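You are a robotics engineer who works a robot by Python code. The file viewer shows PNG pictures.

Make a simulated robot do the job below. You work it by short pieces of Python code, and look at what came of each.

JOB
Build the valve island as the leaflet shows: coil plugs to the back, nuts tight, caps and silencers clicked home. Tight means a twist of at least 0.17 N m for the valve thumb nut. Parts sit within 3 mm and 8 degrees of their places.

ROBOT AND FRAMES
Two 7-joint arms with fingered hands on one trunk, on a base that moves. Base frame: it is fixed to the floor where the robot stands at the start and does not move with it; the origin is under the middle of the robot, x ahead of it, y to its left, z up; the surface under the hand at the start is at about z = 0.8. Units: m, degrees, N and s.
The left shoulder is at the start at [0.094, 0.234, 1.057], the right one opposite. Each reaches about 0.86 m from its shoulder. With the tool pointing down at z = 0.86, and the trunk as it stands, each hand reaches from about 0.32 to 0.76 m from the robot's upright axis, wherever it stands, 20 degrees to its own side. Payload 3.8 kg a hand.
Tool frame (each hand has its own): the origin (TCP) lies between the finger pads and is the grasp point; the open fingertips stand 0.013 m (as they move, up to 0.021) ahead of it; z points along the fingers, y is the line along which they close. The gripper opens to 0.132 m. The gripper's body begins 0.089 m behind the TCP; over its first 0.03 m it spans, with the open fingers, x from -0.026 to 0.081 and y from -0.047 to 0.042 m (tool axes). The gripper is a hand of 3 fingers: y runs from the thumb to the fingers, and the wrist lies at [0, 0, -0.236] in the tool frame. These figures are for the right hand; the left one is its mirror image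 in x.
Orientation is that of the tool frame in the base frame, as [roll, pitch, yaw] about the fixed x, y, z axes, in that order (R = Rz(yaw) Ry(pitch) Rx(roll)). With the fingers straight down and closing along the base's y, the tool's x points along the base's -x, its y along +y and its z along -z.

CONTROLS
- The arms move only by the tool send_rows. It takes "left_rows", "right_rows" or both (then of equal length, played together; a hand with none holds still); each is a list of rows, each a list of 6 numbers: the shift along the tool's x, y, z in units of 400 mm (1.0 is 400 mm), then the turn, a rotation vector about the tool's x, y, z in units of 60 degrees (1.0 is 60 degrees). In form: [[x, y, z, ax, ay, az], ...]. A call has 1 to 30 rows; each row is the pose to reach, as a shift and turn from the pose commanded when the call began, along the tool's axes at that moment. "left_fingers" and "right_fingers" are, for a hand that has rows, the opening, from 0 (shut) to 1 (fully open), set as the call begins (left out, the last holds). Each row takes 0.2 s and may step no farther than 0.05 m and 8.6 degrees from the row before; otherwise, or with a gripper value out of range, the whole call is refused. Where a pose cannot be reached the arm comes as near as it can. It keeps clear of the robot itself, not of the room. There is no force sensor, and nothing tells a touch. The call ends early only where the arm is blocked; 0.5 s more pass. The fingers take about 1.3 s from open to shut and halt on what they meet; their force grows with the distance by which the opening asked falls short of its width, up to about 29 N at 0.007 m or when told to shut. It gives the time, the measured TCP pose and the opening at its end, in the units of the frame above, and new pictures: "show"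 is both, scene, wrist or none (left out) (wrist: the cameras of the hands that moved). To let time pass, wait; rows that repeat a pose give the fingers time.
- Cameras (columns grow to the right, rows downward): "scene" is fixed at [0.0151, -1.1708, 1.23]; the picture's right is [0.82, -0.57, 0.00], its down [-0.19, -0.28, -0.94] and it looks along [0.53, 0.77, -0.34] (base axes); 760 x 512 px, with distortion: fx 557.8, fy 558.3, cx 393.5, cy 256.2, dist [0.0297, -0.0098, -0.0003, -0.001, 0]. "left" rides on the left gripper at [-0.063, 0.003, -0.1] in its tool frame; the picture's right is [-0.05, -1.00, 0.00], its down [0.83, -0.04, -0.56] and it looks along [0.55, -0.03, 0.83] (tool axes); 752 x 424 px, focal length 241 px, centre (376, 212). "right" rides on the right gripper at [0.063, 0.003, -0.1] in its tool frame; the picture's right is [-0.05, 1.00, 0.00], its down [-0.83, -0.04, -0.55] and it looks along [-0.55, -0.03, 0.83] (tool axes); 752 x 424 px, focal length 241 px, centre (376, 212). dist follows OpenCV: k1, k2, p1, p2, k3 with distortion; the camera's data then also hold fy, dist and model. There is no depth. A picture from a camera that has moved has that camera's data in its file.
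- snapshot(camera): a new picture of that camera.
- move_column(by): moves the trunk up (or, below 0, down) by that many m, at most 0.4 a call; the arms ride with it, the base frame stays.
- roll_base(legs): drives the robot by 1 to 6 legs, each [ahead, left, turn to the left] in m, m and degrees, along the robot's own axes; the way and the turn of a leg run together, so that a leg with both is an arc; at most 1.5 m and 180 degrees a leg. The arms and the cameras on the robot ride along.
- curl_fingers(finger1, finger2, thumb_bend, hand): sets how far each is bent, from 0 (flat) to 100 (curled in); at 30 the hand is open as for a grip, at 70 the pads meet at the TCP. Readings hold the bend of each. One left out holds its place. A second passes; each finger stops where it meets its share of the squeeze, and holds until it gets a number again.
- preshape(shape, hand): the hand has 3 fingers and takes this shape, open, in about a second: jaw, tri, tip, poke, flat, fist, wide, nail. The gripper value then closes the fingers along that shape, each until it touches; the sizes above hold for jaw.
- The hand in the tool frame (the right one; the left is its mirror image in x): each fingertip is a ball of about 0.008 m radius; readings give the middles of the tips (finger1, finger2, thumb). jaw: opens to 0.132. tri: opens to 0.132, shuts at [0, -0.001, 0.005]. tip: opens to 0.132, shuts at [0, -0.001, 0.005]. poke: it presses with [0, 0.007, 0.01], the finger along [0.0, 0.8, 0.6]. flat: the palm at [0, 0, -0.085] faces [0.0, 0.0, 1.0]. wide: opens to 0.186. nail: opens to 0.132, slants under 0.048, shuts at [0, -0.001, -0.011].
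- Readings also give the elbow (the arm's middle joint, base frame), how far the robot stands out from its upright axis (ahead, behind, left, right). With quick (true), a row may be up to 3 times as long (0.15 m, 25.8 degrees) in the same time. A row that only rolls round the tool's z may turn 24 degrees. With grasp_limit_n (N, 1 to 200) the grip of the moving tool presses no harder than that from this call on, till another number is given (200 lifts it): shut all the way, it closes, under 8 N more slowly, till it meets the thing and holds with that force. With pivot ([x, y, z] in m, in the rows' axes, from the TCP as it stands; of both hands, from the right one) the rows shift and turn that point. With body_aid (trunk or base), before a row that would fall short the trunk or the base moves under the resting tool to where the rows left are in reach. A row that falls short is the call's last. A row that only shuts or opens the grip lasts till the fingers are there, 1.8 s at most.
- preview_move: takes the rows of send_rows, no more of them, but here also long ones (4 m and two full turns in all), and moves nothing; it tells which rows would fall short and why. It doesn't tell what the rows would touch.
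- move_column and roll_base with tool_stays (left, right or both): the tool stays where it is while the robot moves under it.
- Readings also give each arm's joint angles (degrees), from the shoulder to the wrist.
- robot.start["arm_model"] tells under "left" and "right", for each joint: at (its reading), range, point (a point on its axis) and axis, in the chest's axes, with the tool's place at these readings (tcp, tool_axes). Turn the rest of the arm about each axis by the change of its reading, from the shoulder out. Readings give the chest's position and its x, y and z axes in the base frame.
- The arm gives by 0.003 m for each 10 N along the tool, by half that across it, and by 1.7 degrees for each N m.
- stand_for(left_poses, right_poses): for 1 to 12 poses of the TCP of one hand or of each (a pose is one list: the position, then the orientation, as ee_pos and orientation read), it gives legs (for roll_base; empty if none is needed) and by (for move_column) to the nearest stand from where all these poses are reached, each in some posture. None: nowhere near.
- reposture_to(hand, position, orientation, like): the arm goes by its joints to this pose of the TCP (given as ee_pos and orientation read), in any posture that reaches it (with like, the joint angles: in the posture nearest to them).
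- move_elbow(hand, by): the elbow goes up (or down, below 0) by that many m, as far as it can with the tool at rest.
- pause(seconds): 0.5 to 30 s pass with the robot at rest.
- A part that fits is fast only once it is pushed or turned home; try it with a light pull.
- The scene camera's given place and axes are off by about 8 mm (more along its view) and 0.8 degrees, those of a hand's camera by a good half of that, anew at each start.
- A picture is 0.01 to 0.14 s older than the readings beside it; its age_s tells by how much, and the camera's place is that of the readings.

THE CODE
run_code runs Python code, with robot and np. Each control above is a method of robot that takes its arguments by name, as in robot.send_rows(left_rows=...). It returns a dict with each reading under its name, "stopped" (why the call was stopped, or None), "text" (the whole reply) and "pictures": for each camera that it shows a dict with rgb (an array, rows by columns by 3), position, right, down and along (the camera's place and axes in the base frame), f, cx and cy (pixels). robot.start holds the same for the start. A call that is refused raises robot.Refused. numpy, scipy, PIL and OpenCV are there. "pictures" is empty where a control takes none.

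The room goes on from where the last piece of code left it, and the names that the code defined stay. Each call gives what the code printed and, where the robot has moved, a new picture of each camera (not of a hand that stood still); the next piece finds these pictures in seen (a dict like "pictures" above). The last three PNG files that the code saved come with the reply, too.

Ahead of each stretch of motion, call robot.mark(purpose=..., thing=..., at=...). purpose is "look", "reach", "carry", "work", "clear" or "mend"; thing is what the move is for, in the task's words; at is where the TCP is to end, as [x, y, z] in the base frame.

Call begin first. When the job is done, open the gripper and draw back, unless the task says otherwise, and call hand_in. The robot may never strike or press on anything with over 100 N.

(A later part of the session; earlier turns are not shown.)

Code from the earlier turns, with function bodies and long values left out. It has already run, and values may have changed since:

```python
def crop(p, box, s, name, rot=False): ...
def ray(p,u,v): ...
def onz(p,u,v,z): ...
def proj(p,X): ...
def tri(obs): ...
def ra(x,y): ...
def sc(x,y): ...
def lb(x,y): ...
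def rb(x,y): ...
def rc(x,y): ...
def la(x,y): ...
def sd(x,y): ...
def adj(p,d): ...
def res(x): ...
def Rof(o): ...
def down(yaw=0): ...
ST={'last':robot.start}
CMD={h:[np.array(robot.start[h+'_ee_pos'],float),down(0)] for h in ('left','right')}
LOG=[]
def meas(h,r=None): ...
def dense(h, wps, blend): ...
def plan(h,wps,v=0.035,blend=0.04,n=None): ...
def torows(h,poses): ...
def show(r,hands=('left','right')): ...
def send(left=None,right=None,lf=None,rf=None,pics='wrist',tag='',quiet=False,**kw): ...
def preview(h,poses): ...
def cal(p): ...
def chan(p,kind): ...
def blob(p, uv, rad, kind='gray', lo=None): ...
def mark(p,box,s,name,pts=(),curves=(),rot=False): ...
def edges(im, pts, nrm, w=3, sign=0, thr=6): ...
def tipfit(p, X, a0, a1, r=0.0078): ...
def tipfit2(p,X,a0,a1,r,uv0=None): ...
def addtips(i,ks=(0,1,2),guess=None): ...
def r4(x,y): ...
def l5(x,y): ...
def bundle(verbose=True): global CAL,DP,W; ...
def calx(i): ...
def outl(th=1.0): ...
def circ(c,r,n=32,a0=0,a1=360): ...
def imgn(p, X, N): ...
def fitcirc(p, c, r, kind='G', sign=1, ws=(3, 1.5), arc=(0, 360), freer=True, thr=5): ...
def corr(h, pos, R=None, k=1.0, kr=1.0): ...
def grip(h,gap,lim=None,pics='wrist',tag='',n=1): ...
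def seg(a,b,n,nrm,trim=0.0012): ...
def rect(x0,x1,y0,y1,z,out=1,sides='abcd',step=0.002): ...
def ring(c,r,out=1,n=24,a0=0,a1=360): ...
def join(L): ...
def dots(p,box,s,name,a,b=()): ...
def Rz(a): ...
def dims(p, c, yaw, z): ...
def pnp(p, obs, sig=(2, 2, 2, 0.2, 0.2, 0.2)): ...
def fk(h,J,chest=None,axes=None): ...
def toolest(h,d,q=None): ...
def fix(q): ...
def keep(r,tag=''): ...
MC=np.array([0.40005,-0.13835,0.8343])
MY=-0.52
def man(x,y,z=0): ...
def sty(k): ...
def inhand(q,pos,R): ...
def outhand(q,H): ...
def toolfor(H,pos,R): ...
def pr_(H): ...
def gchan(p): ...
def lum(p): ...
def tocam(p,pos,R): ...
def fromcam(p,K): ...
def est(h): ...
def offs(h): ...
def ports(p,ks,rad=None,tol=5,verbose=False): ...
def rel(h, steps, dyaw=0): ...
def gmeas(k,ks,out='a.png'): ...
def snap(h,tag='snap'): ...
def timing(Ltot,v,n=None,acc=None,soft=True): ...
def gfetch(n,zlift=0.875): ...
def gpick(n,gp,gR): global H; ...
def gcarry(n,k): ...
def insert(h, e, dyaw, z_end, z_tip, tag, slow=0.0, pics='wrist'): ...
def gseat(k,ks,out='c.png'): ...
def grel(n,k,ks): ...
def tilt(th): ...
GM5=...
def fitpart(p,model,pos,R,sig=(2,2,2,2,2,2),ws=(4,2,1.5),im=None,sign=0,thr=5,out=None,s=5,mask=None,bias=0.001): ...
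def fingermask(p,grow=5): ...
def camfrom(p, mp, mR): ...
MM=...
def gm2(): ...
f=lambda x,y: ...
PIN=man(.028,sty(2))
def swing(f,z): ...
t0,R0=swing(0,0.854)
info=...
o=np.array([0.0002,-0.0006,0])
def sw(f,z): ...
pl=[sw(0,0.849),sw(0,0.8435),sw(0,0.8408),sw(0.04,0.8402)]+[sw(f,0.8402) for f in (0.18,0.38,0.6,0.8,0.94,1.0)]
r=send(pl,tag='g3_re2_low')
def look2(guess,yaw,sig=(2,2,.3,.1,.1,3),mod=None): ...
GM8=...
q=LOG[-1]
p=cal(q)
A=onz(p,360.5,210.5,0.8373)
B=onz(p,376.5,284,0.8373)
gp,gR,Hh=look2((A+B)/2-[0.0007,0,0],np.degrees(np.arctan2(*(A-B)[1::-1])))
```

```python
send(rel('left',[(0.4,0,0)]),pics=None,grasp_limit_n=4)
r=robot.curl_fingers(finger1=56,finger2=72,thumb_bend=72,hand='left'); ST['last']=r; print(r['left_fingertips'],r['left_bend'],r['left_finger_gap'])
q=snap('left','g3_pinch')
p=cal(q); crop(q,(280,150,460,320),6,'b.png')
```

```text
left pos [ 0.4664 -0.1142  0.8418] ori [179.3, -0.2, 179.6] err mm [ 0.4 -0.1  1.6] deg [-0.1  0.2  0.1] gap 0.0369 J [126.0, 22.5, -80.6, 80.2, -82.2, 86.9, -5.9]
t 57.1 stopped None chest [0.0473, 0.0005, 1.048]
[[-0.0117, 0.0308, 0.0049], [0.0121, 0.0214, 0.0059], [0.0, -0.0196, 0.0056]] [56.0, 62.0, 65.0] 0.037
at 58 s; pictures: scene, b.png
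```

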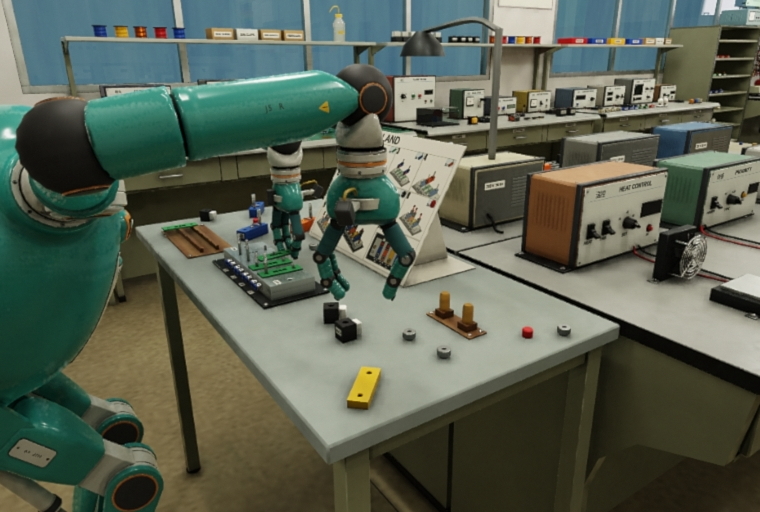

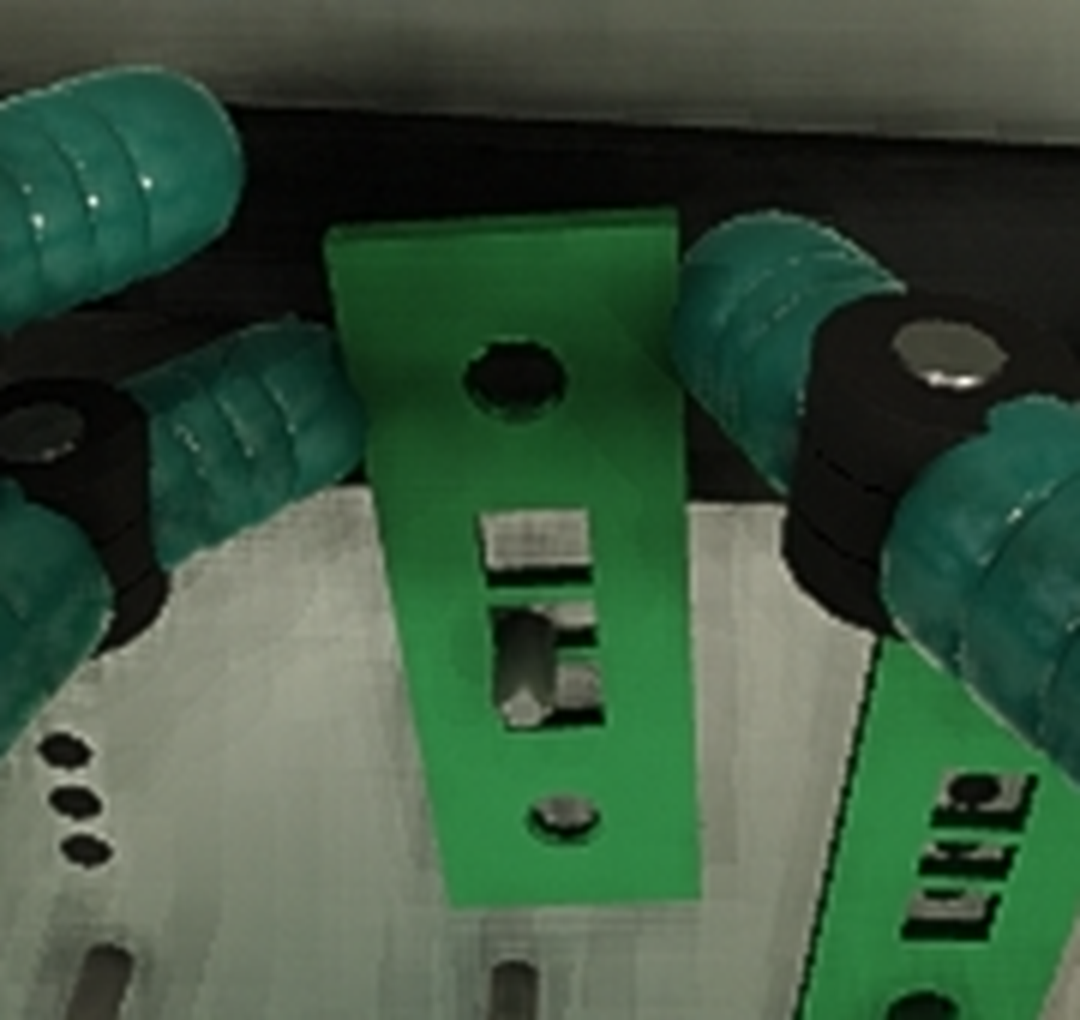

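```python
gp,gR,Hh=look2((0.4325,-0.116,0.8373),6)
send(rel('left',[(1.5,-1.5,-0.4,-1),(3.5,-4,-0.6,-2.5),(5,-5.8,-0.6,-3.6),(5.5,-6.5,-0.6,-4)]),pics=None)
r=grip('left',0.036,tag='g3_drawn'); print(r['left_fingertips'])
p=cal(LOG[-1]); crop(LOG[-1],(280,150,460,320),6,'b.png')
gp,gR,Hh=look2((0.4375,-0.1165,0.8373),-3)
```

```text
{'n': 47, 'of': 144, 'med': 0.26, 'dx': array([ 0.08, -0.6 , -0.34, -0.  , -0.34, -0.01,  0.34]), 'sd': array([0.43, 0.55, 0.4 , 0.05, 0.27, 0.05, 0.15])}
[ 0.4328 -0.1153  0.8384] [0.0089 0.0379 6.1953] {'n': 139, 'of': 147, 'med': 0.18, 'dx': array([ 0.26,  0.66,  1.11,  0.  ,  0.04,  0.2 , -0.15]), 'sd': array([0.29, 0.04, 0.31, 0.1 , 0.11, 0.1 , 0.08])}
in hand (array([33.87, -2.4 ,  2.88]), array([179.27,   0.42, 173.38]))
tool true [ 0.4666 -0.1132  0.8414]
left pos [ 0.4715 -0.121   0.8419] ori [179.3, 0.0, 175.4] err mm [-0.  -0.4  2.3] deg [-0.1   0.01 -0.1 ] gap 0.0357 J [126.2, 20.8, -80.5, 77.4, -82.5, 87.2, -11.1]
t 59.5 stopped None chest [0.0472, 0.0006, 1.048]
left pos [ 0.4715 -0.1214  0.8419] ori [179.2, -0.1, 175.6] err mm [-0.  -0.8  2.3] deg [0.01 0.1  0.1 ] gap 0.0366 J [126.2, 20.8, -80.5, 77.4, -82.5, 87.1, -11.0]
t 60.8 stopped None chest [0.0472, 0.0005, 1.048]
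[[-0.0124, 0.0275, 0.0041], [0.0113, 0.0262, 0.0045], [-0.0003, -0.0281, 0.0047]]
{'n': 69, 'of': 144, 'med': 0.27, 'dx': array([ 0.8 ,  0.45,  0.98,  0.14, -0.19,  0.05,  0.18]), 'sd': array([0.28, 0.17, 0.31, 0.09, 0.24, 0.09, 0.13])}
[ 0.4364 -0.1171  0.8374] [-0.0021 -0.028  -5.2134] {'n': 144, 'of': 147, 'med': 0.2, 'dx': array([-1.1 , -0.61,  0.11, -0.  , -0.03, -2.21, -0.07]), 'sd': array([0.22, 0.04, 0.23, 0.1 , 0.1 , 0.09, 0.07])}
in hand (array([35.21,  2.31,  2.86]), array([ 179.39,    0.27, -179.27]))
tool true [ 0.4713 -0.1222  0.8404]
at 61 s; pictures: scene, left, b.png, a.png
```

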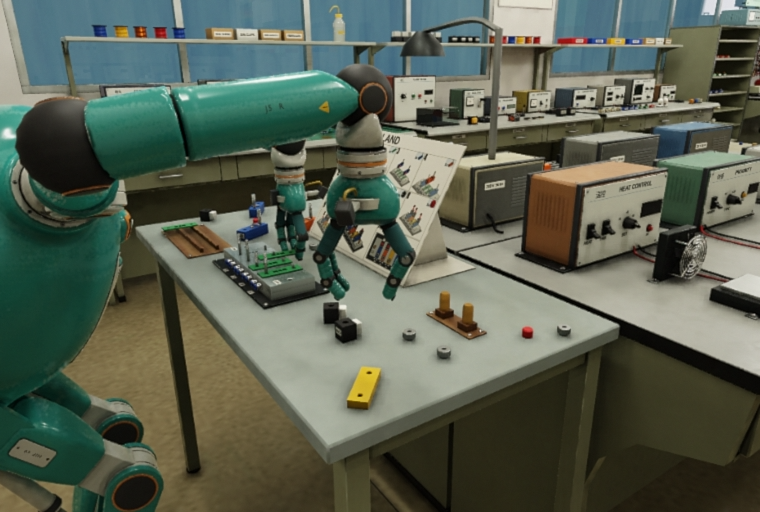

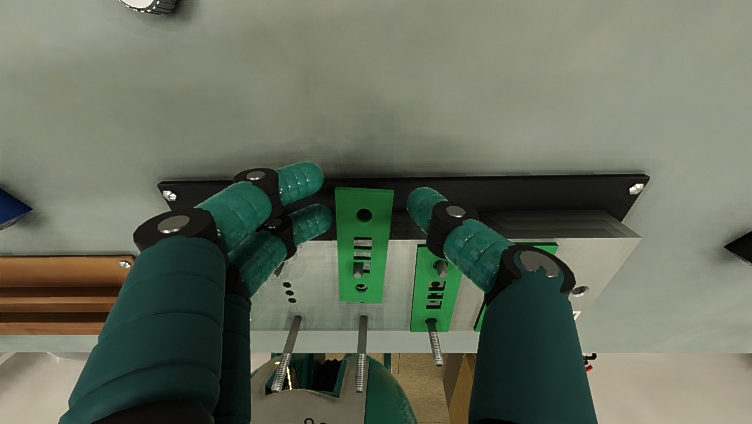

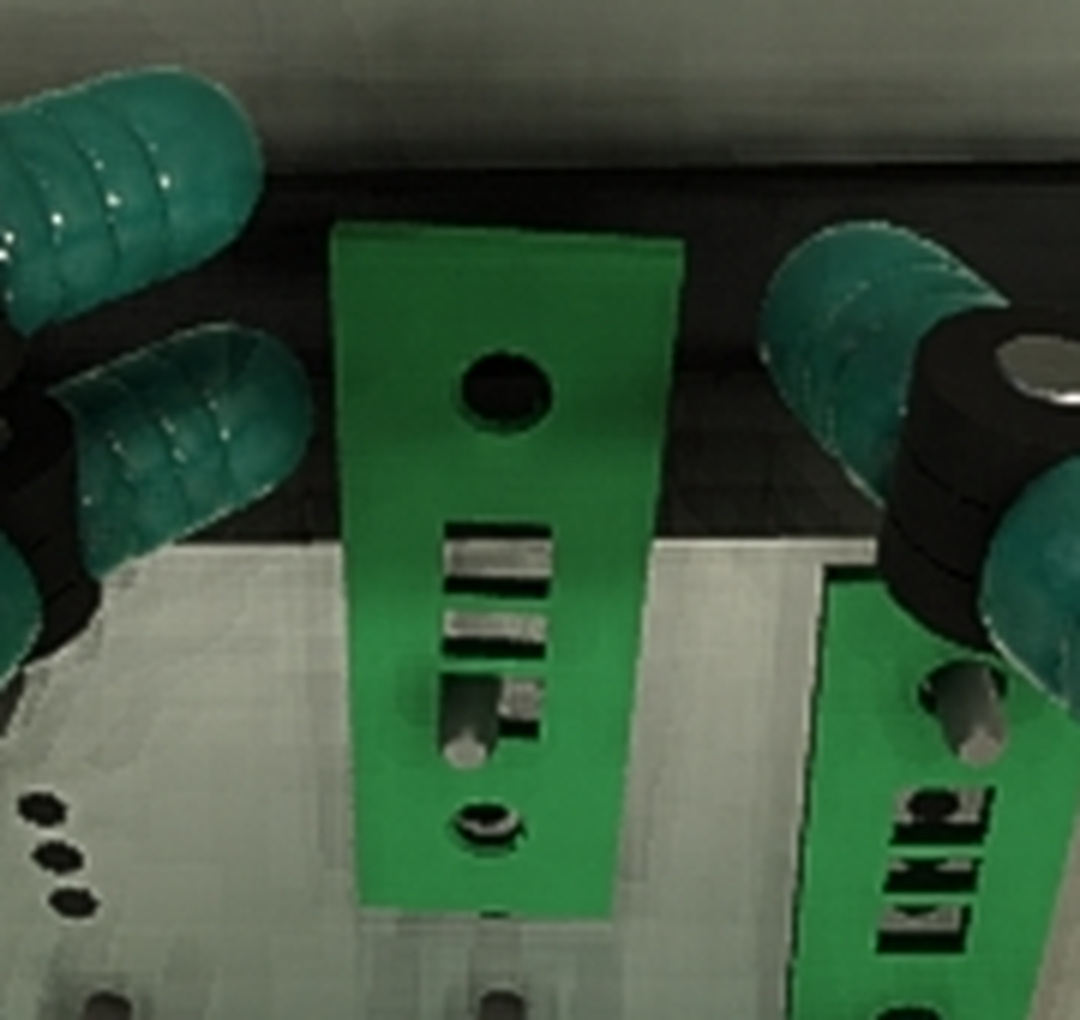

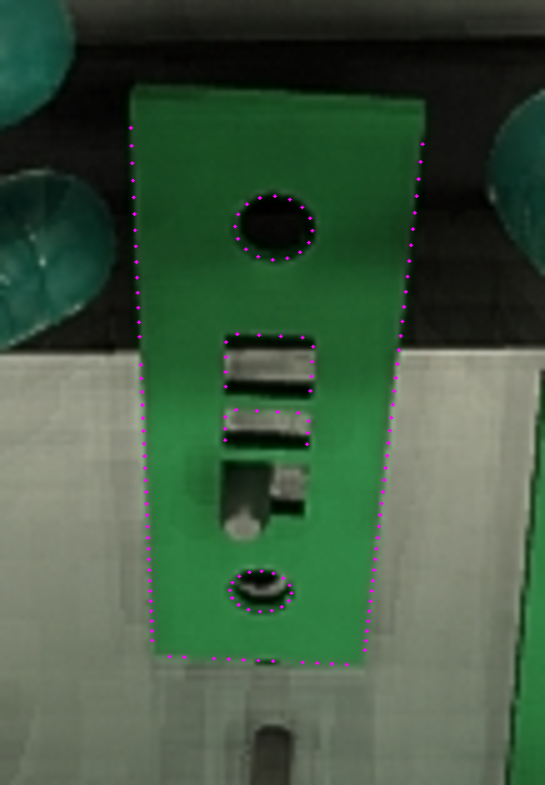

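```python
send(rel('left',[(-2.5,1.2,0.1,-0.3),(-5.5,2.0,0.2,-0.6),(-6.8,2.2,0.2,-0.7),(-7.2,2.2,0.2,-0.7)]),tag='g3_re3_low')
gp,gR,Hh=look2((0.4364,-0.1171,0.8373),-5.2)
```

```text
left pos [ 0.4639 -0.1197  0.8414] ori [179.3, -0.2, 175.1] err mm [-0.4 -1.3  1.6] deg [-0.08  0.21  0.3 ] gap 0.0351 J [126.1, 21.6, -80.4, 79.9, -82.5, 87.0, -9.8]
t 62.1 stopped None chest [0.0472, 0.0005, 1.048]
{'n': 54, 'of': 144, 'med': 0.19, 'dx': array([ 0.52, -0.46,  0.06, -0.02, -0.03,  0.01, -0.03]), 'sd': array([0.19, 0.21, 0.2 , 0.06, 0.08, 0.05, 0.15])}
[ 0.4362 -0.1166  0.8377] [-0.0047 -0.0363 -5.1333] {'n': 145, 'of': 147, 'med': 0.21, 'dx': array([-0.15,  0.47,  0.44, -0.01, -0.04,  0.07, -0.04]), 'sd': array([0.23, 0.04, 0.29, 0.1 , 0.11, 0.08, 0.07])}
in hand (array([27.59, -0.16,  3.29]), array([ 179.25,    0.18, -179.83]))
tool true [ 0.4637 -0.1189  0.841 ]
at 62 s; pictures: scene, left, a.png
```

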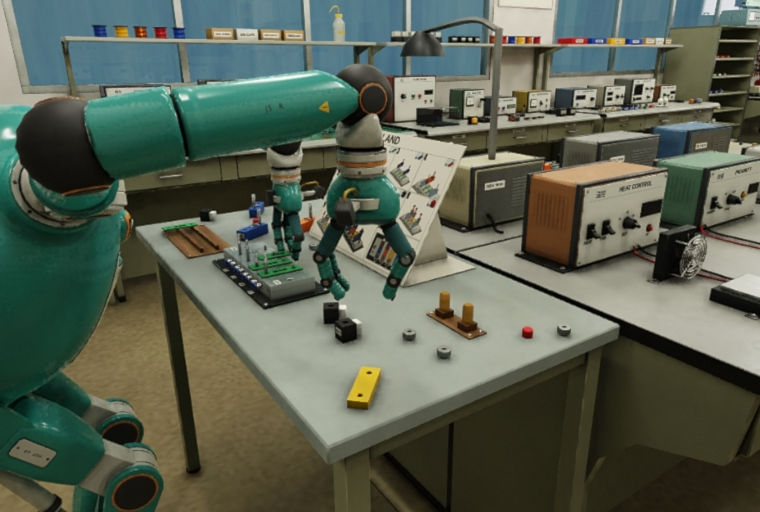

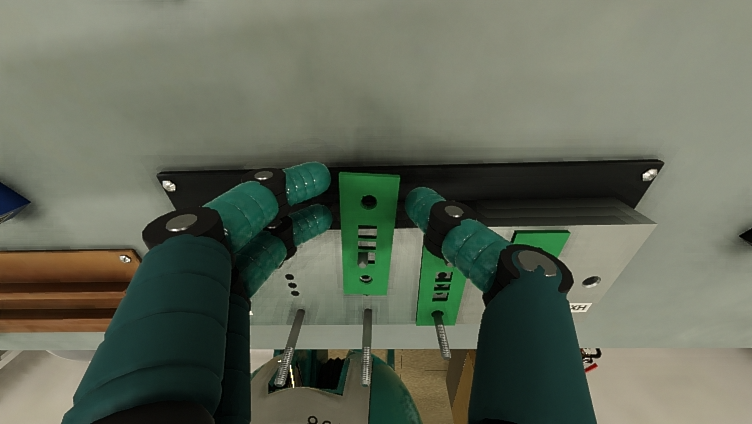

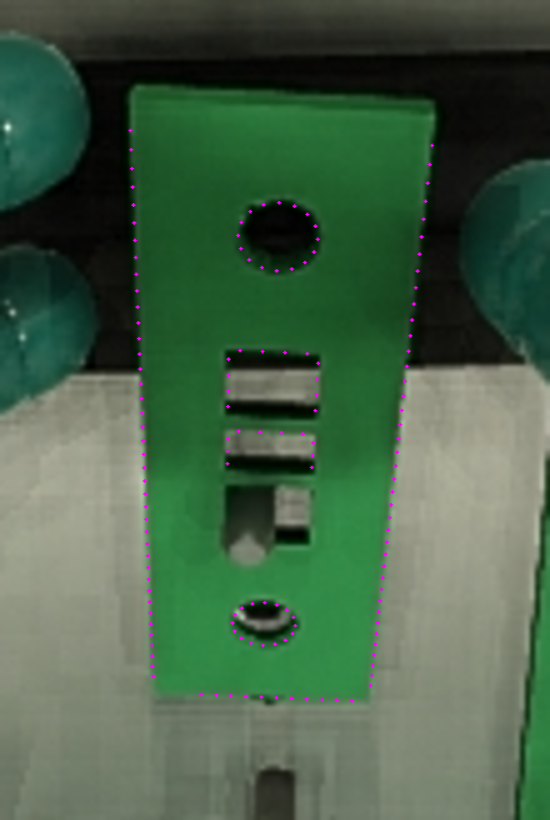

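```python
r=grip('left',0,7,tag='g3_re3_grip'); print(r['left_fingertips'])
gp,gR,H=look2(gp,-5.13,sig=(2,2,.4,.3,1,3))
crop(LOG[-1],(280,150,460,320),6,'b.png')
```

```text
left pos [ 0.4639 -0.1197  0.8414] ori [179.3, -0.2, 175.1] err mm [-0.4 -1.3  1.6] deg [-0.08  0.21  0.3 ] gap 0.024 J [126.1, 21.6, -80.4, 79.9, -82.5, 87.0, -9.8]
t 63.2 stopped None chest [0.0473, 0.0005, 1.048]
[[-0.0122, 0.02, 0.005], [0.0121, 0.0213, 0.0054], [0.0003, -0.0198, 0.0044]]
{'n': 54, 'of': 144, 'med': 0.24, 'dx': array([ 0.11, -0.56, -0.21,  0.01, -0.07,  0.01,  0.31]), 'sd': array([0.39, 0.51, 0.4 , 0.06, 0.14, 0.06, 0.21])}
[ 0.4369 -0.1152  0.8385] [ 0.0027  0.663  -5.9445] {'n': 125, 'of': 147, 'med': 0.21, 'dx': array([ 0.68,  1.41,  0.74,  0.07,  0.66, -0.81, -0.09]), 'sd': array([0.3 , 0.05, 0.39, 0.31, 0.3 , 0.11, 0.07])}
in hand (array([27.47,  1.18,  2.81]), array([ 179.3 ,   -0.46, -179.  ]))
tool true [ 0.4642 -0.1188  0.8413]
at 63 s; pictures: scene, left, a.png, b.png
```

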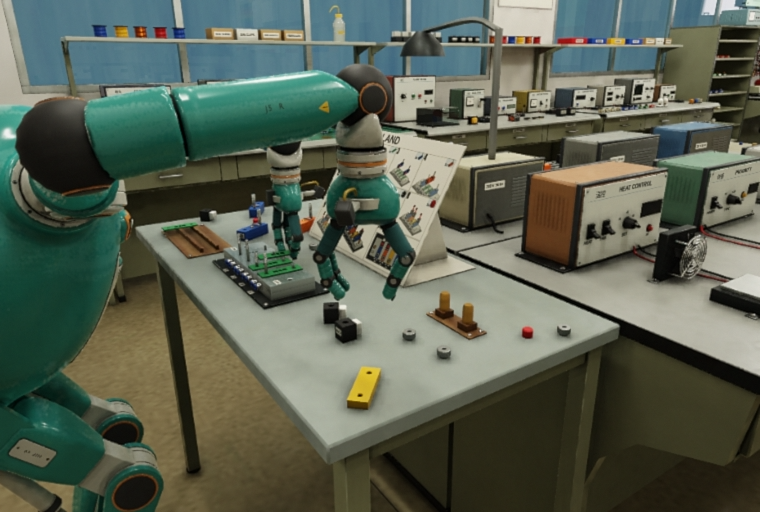

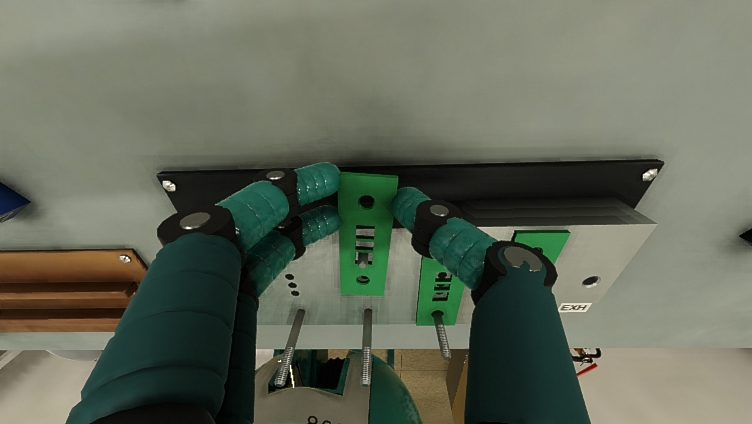

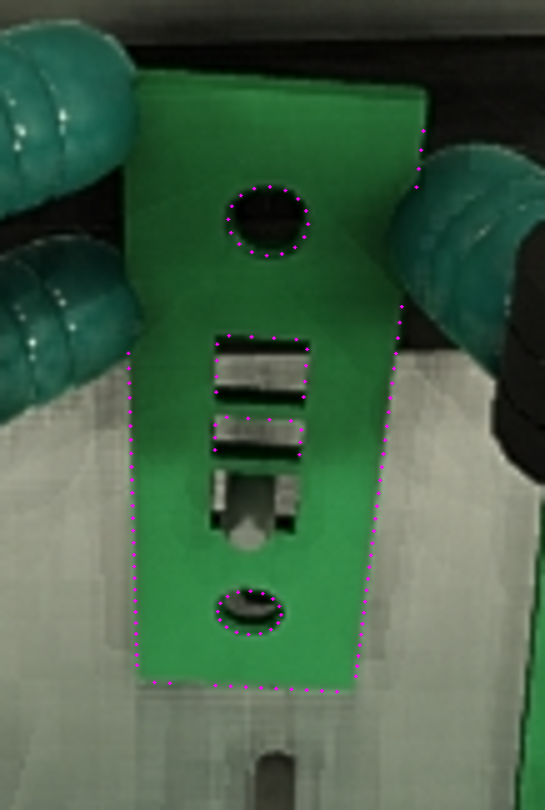

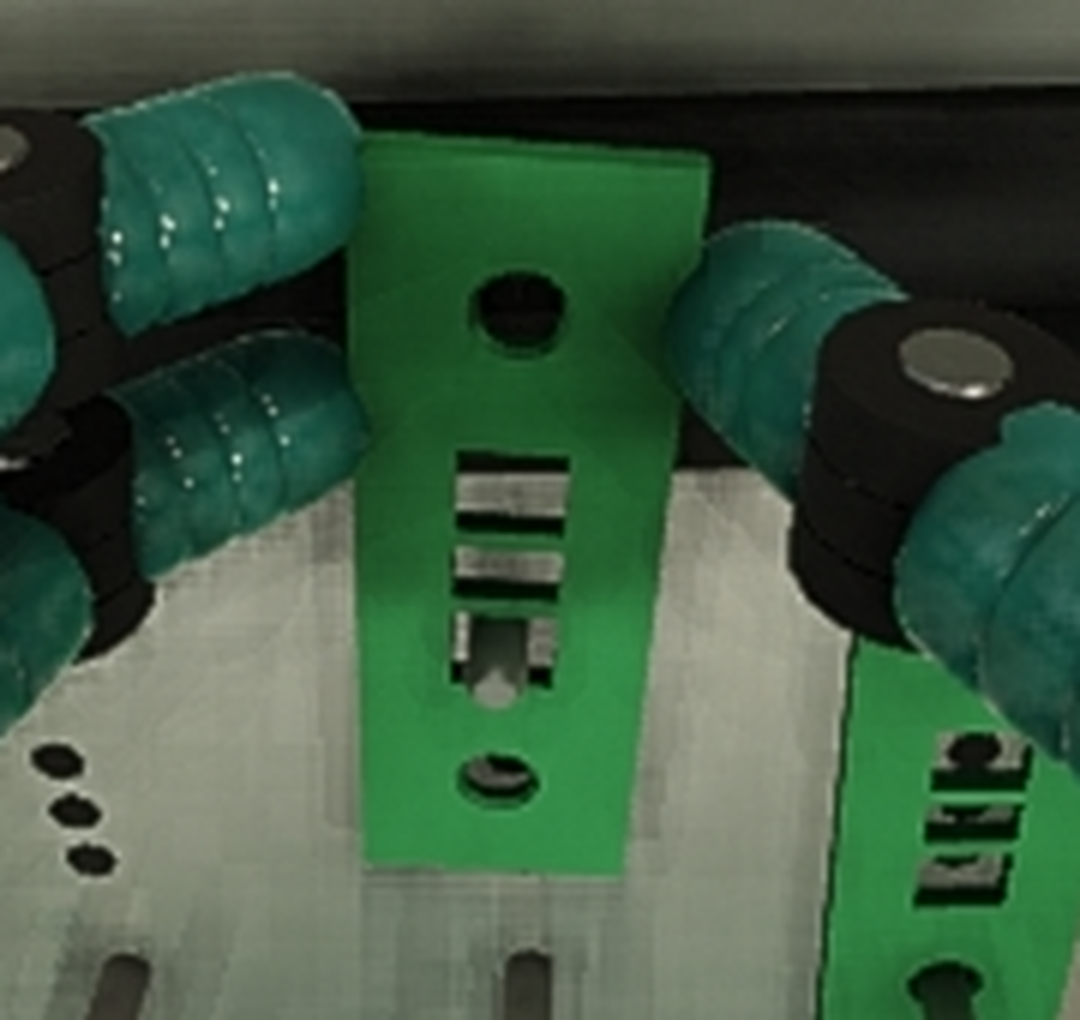

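```python
tp,tR=toolfor(H,man(0.002,sty(2)+0.001,0.0457+0.003+0.013),Rz(MY)); print(tp,tR.as_euler('xyz',degrees=True))
o=np.array([-0.5,0,1.3])/1000; tp=tp-o
robot.mark(purpose='mend',thing='gasket 3 onto station 2',at=[0.4275,-0.1145,0.846])
c=CMD['left'][0]
pl=rel('left',[(0,0,3),(0,0,9),(0,0,17)])
sv=list(CMD['left']); CMD['left']=list(pl[-1])
pl+=plan('left',[((c[0],c[1]+0.004,tp[2]+0.006),tR),(tp+[0.007,0.004,0.008],),(tp,)],v=0.018,blend=[0.015,0.005]); CMD['left']=sv
r=send(pl,tag='g3_re3_over'); print(len(pl),offs('left'),r['left_fingertips'])
def gm2():
    q=LOG[-1]; p=cal(q)
    mp,mR,info=fitpart(p,MM,MC,Rz(MY),sig=(.8,.8,.8,.06,.06,.06),ws=(3,2,1.2),im=lum(p),mask=fingermask(p),bias=0.3); print(info)
    pp=camfrom(p,mp,mR); g0,R0=outhand(q,H)
    gp,gR,info=fitpart(p,GM8,g0,R0,sig=(.5,1,.4,.5,1,1),ws=(3,2,1.2),im=lum(p),sign=0,thr=3,out='a.png',bias=0.5,mask=fingermask(p,2)); print(info,pr_(inhand(q,gp,gR)))
    g1,R1=fromcam(pp,tocam(p,gp,gR)); e=Rz(-MY).apply(g1-man(0,sty(2)))*1000; a=(Rz(-MY)*R1).as_euler('xyz',degrees=True); print('rel. station',e,a)
    eh=Rz(-MY).apply(g1+R1.apply([-.028,0,-0.003])-man(-.028,sty(2),0.0457))*1000; print('front hole rel. stud tip',eh)
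    mark(pp,(325,215,405,330),9,'b.png',curves=[proj(pp,circ(man(-.028,sty(2),0.0457),0.002)[0]),proj(pp,circ(man(-.028,sty(2),0.0447),0.003)[0])])
    return e,a,eh
e,a,eh=gm2()
```

```text
[ 0.4297 -0.1144  0.899 ] [ 179.3105    0.4761 -179.5265]
left pos [ 0.4305 -0.1144  0.8991] ori [179.3, 0.7, -179.7] err mm [ 0.3 -0.   1.4] deg [ 0.01 -0.22 -0.17] gap 0.0238 J [131.1, 24.4, -77.6, 86.9, -77.9, 90.1, 1.2]
t 65.9 stopped None chest [0.047, -0.0006, 1.0509]
11 (array([ 0.7678, -0.4954,  0.7841]), array([ 0.0705, -0.1419, -0.1972])) [[-0.0122, 0.02, 0.005], [0.0121, 0.0213, 0.0054], [0.0003, -0.0198, 0.0044]]
{'n': 137, 'of': 144, 'med': 0.19, 'dx': array([ 0.58, -0.36,  0.12, -0.01, -0.04,  0.04,  0.03]), 'sd': array([0.09, 0.09, 0.13, 0.05, 0.09, 0.04, 0.09])}
{'n': 116, 'of': 147, 'med': 0.18, 'dx': array([-0.04, -0.03, -0.02, -0.01, -0.13, -0.03, -0.12]), 'sd': array([0.22, 0.04, 0.27, 0.48, 0.28, 0.11, 0.07])} (array([27.51,  1.15,  2.83]), array([ 179.29,   -0.34, -178.97]))
rel. station [ 2.6503  0.7825 60.6439] [ 0.0714 -0.2704 -0.2888]
front hole rel. stud tip [ 2.6651  0.9273 11.8118]
at 66 s; pictures: scene, left, a.png, b.png
```

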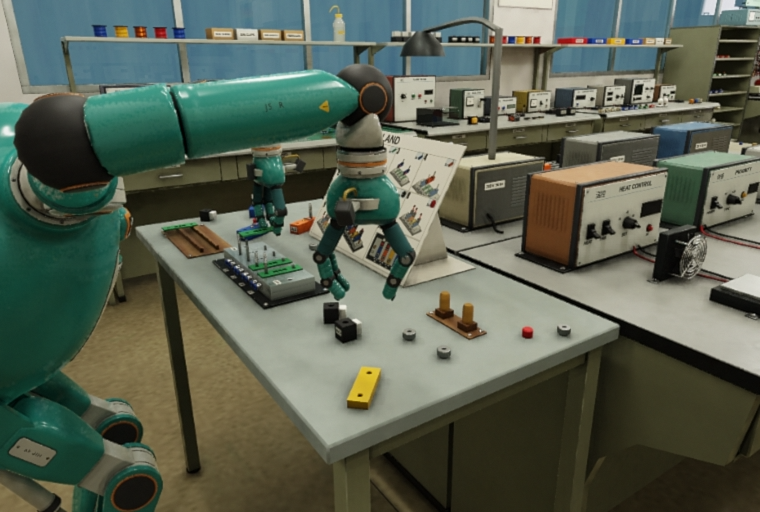

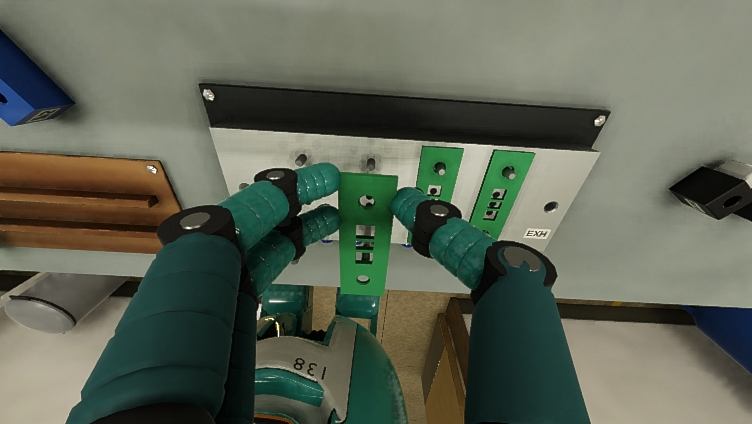

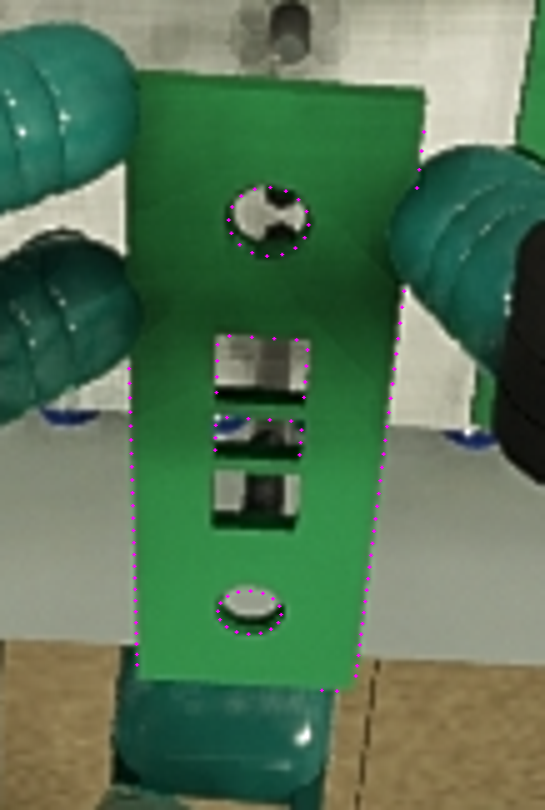

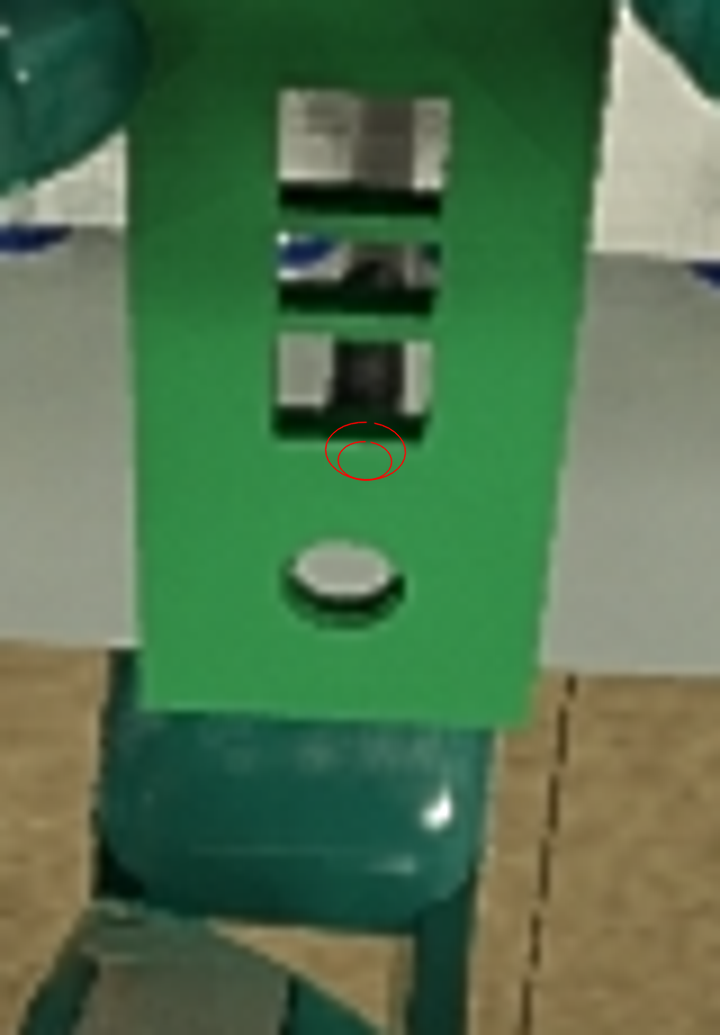

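```python
send(rel('left',[(-0.8,-0.25,-3),(-1.6,-0.5,-6.5),(-2.0,-0.65,-9),(-2.1,-0.7,-10.3)],0.25),tag='g3_re3_near'); print(offs('left'))
e,a,eh=gm2()
```

```text
left pos [ 0.4285 -0.1135  0.8882] ori [179.2, 0.6, -179.2] err mm [0.4 1.6 0.8] deg [ 0.11 -0.12  0.08] gap 0.0238 J [130.2, 24.3, -78.2, 87.8, -78.8, 89.2, 2.4]
t 67.0 stopped None chest [0.047, -0.0006, 1.0509]
(array([0.9861, 0.8614, 0.2819]), array([ 0.1182, -0.1126,  0.0819]))
{'n': 134, 'of': 144, 'med': 0.2, 'dx': array([ 1.03,  0.12,  0.23, -0.03, -0.02,  0.04,  0.04]), 'sd': array([0.09, 0.1 , 0.12, 0.05, 0.07, 0.04, 0.1 ])}
{'n': 117, 'of': 147, 'med': 0.16, 'dx': array([-0.  , -0.03, -0.  ,  0.  , -0.22, -0.01, -0.13]), 'sd': array([0.21, 0.04, 0.27, 0.46, 0.24, 0.11, 0.07])} (array([27.47,  1.15,  2.81]), array([ 179.3 ,   -0.24, -179.  ]))
rel. station [ 0.3808  0.5829 49.9115] [ 0.1316 -0.3627  0.2636]
front hole rel. stud tip [0.4007 0.4611 1.0343]
at 67 s; pictures: scene, left, a.png, b.png
```

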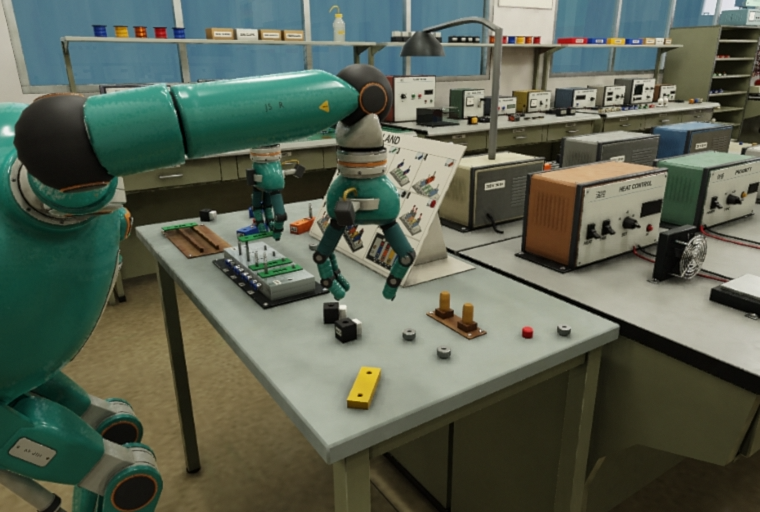

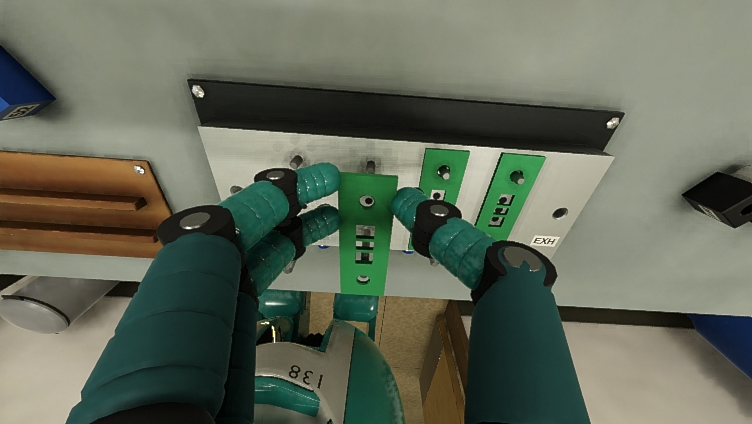

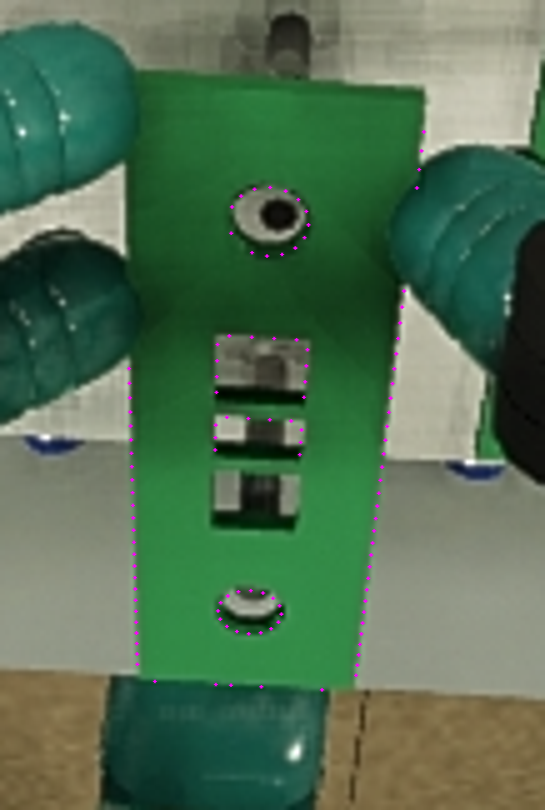

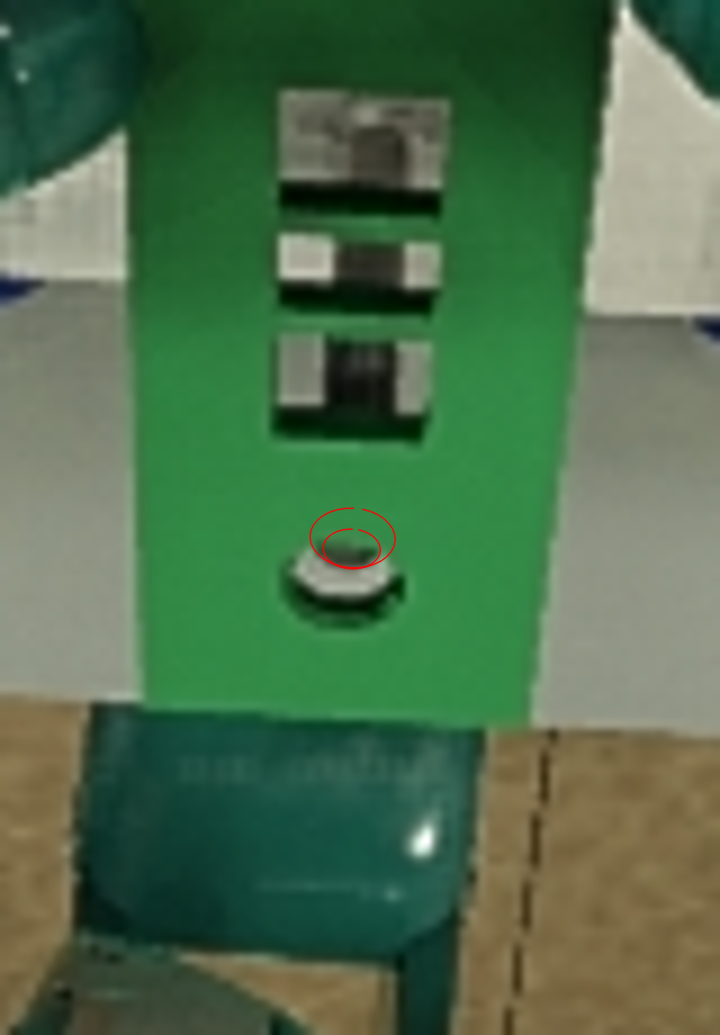

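```python
send(rel('left',[(0,-0.2,-1.2),(-0.1,-0.35,-2.8),(-0.1,-0.4,-4.5)]),tag='g3_re3_on'); print(offs('left'))
e,a,eh=gm2()
```

```text
left pos [ 0.4282 -0.1156  0.8843] ori [179.2, 0.6, -179.2] err mm [ 0.2 -0.1  1.4] deg [ 0.11 -0.12  0.08] gap 0.0238 J [130.0, 24.0, -78.4, 87.8, -79.1, 88.9, 2.6]
t 67.8 stopped None chest [0.047, -0.0006, 1.0509]
(array([ 0.5805, -0.5418,  1.2068]), array([ 0.1066, -0.1373,  0.0791]))
{'n': 137, 'of': 144, 'med': 0.18, 'dx': array([ 1.34, -0.21,  0.44, -0.03, -0.02,  0.02, -0.03]), 'sd': array([0.08, 0.09, 0.11, 0.05, 0.07, 0.03, 0.09])}
{'n': 112, 'of': 147, 'med': 0.19, 'dx': array([-0.28,  0.16, -0.27,  0.02,  0.68, -0.32,  0.16]), 'sd': array([0.28, 0.04, 0.35, 0.49, 0.33, 0.11, 0.08])} (array([27.74,  1.34,  3.08]), array([ 179.32,   -1.14, -178.67]))
rel. station [-0.8074 -0.71   46.0401] [ 0.1482  0.5292 -0.0322]
front hole rel. stud tip [-0.8339 -0.6865 -2.4011]
at 68 s; pictures: scene, left, a.png, b.png
```

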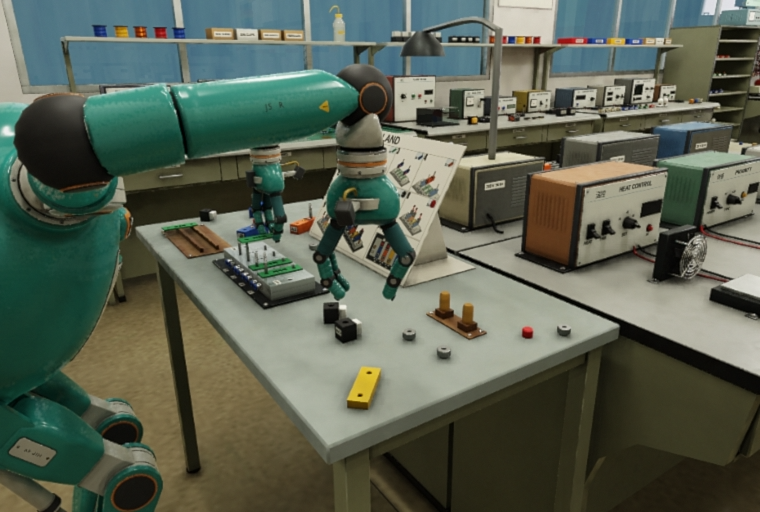

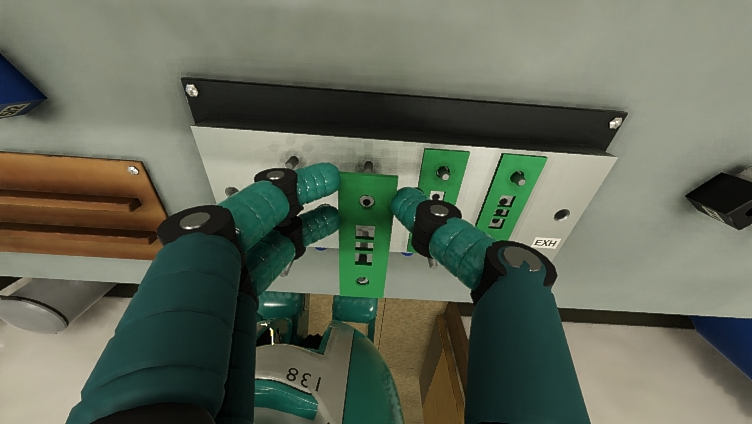

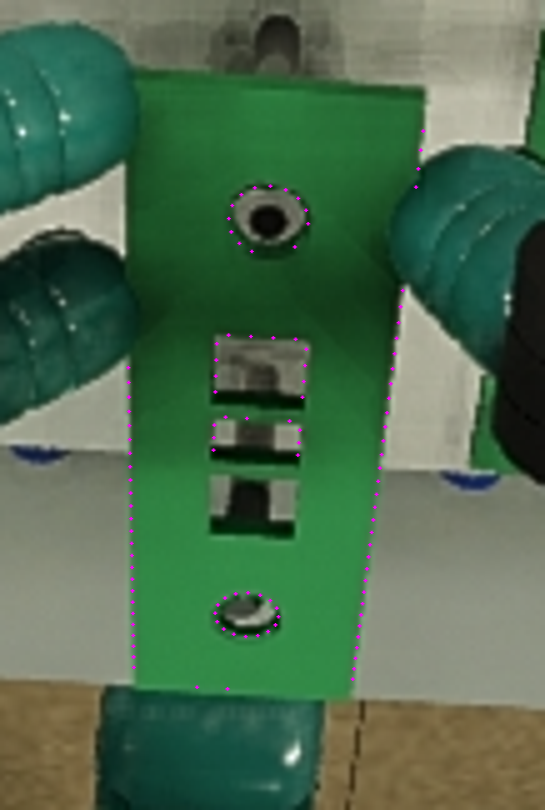

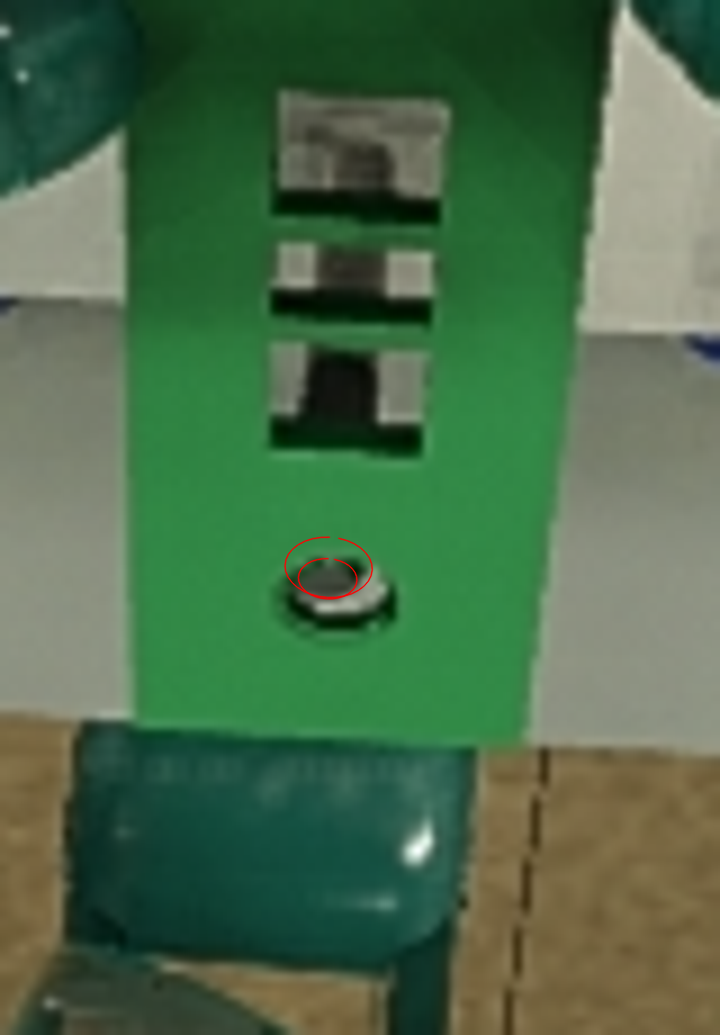

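```python
send(rel('left',[(0.4,0.4,-0.3),(0.45,0.4,-2),(0.45,0.4,-4)]),tag='g3_re3_on2'); print(offs('left'))
e,a,eh=gm2()
```

```text
left pos [ 0.4288 -0.1149  0.8808] ori [179.2, 0.6, -179.2] err mm [0.3 0.2 1.9] deg [ 0.11 -0.12  0.08] gap 0.0238 J [129.6, 24.0, -78.7, 88.0, -79.4, 88.6, 2.6]
t 68.7 stopped None chest [0.047, -0.0006, 1.0509]
(array([ 0.454 , -0.1439,  1.1648]), array([ 0.1469, -0.0996,  0.055 ]))
{'n': 128, 'of': 144, 'med': 0.16, 'dx': array([ 1.26, -0.04,  0.11, -0.01, -0.03,  0.02,  0.01]), 'sd': array([0.09, 0.09, 0.11, 0.04, 0.07, 0.03, 0.1 ])}
{'n': 123, 'of': 147, 'med': 0.18, 'dx': array([ 0.  , -0.01,  0.13, -0.2 , -0.44, -0.1 , -0.17]), 'sd': array([0.22, 0.04, 0.28, 0.5 , 0.21, 0.11, 0.07])} (array([27.46,  1.17,  2.69]), array([ 179.1 ,   -0.02, -178.91]))
rel. station [ 0.1325 -0.0853 42.5115] [-0.0856 -0.5301  0.1857]
front hole rel. stud tip [ 0.1616 -0.1804 -6.4474]
at 69 s; pictures: scene, left, a.png, b.png
```

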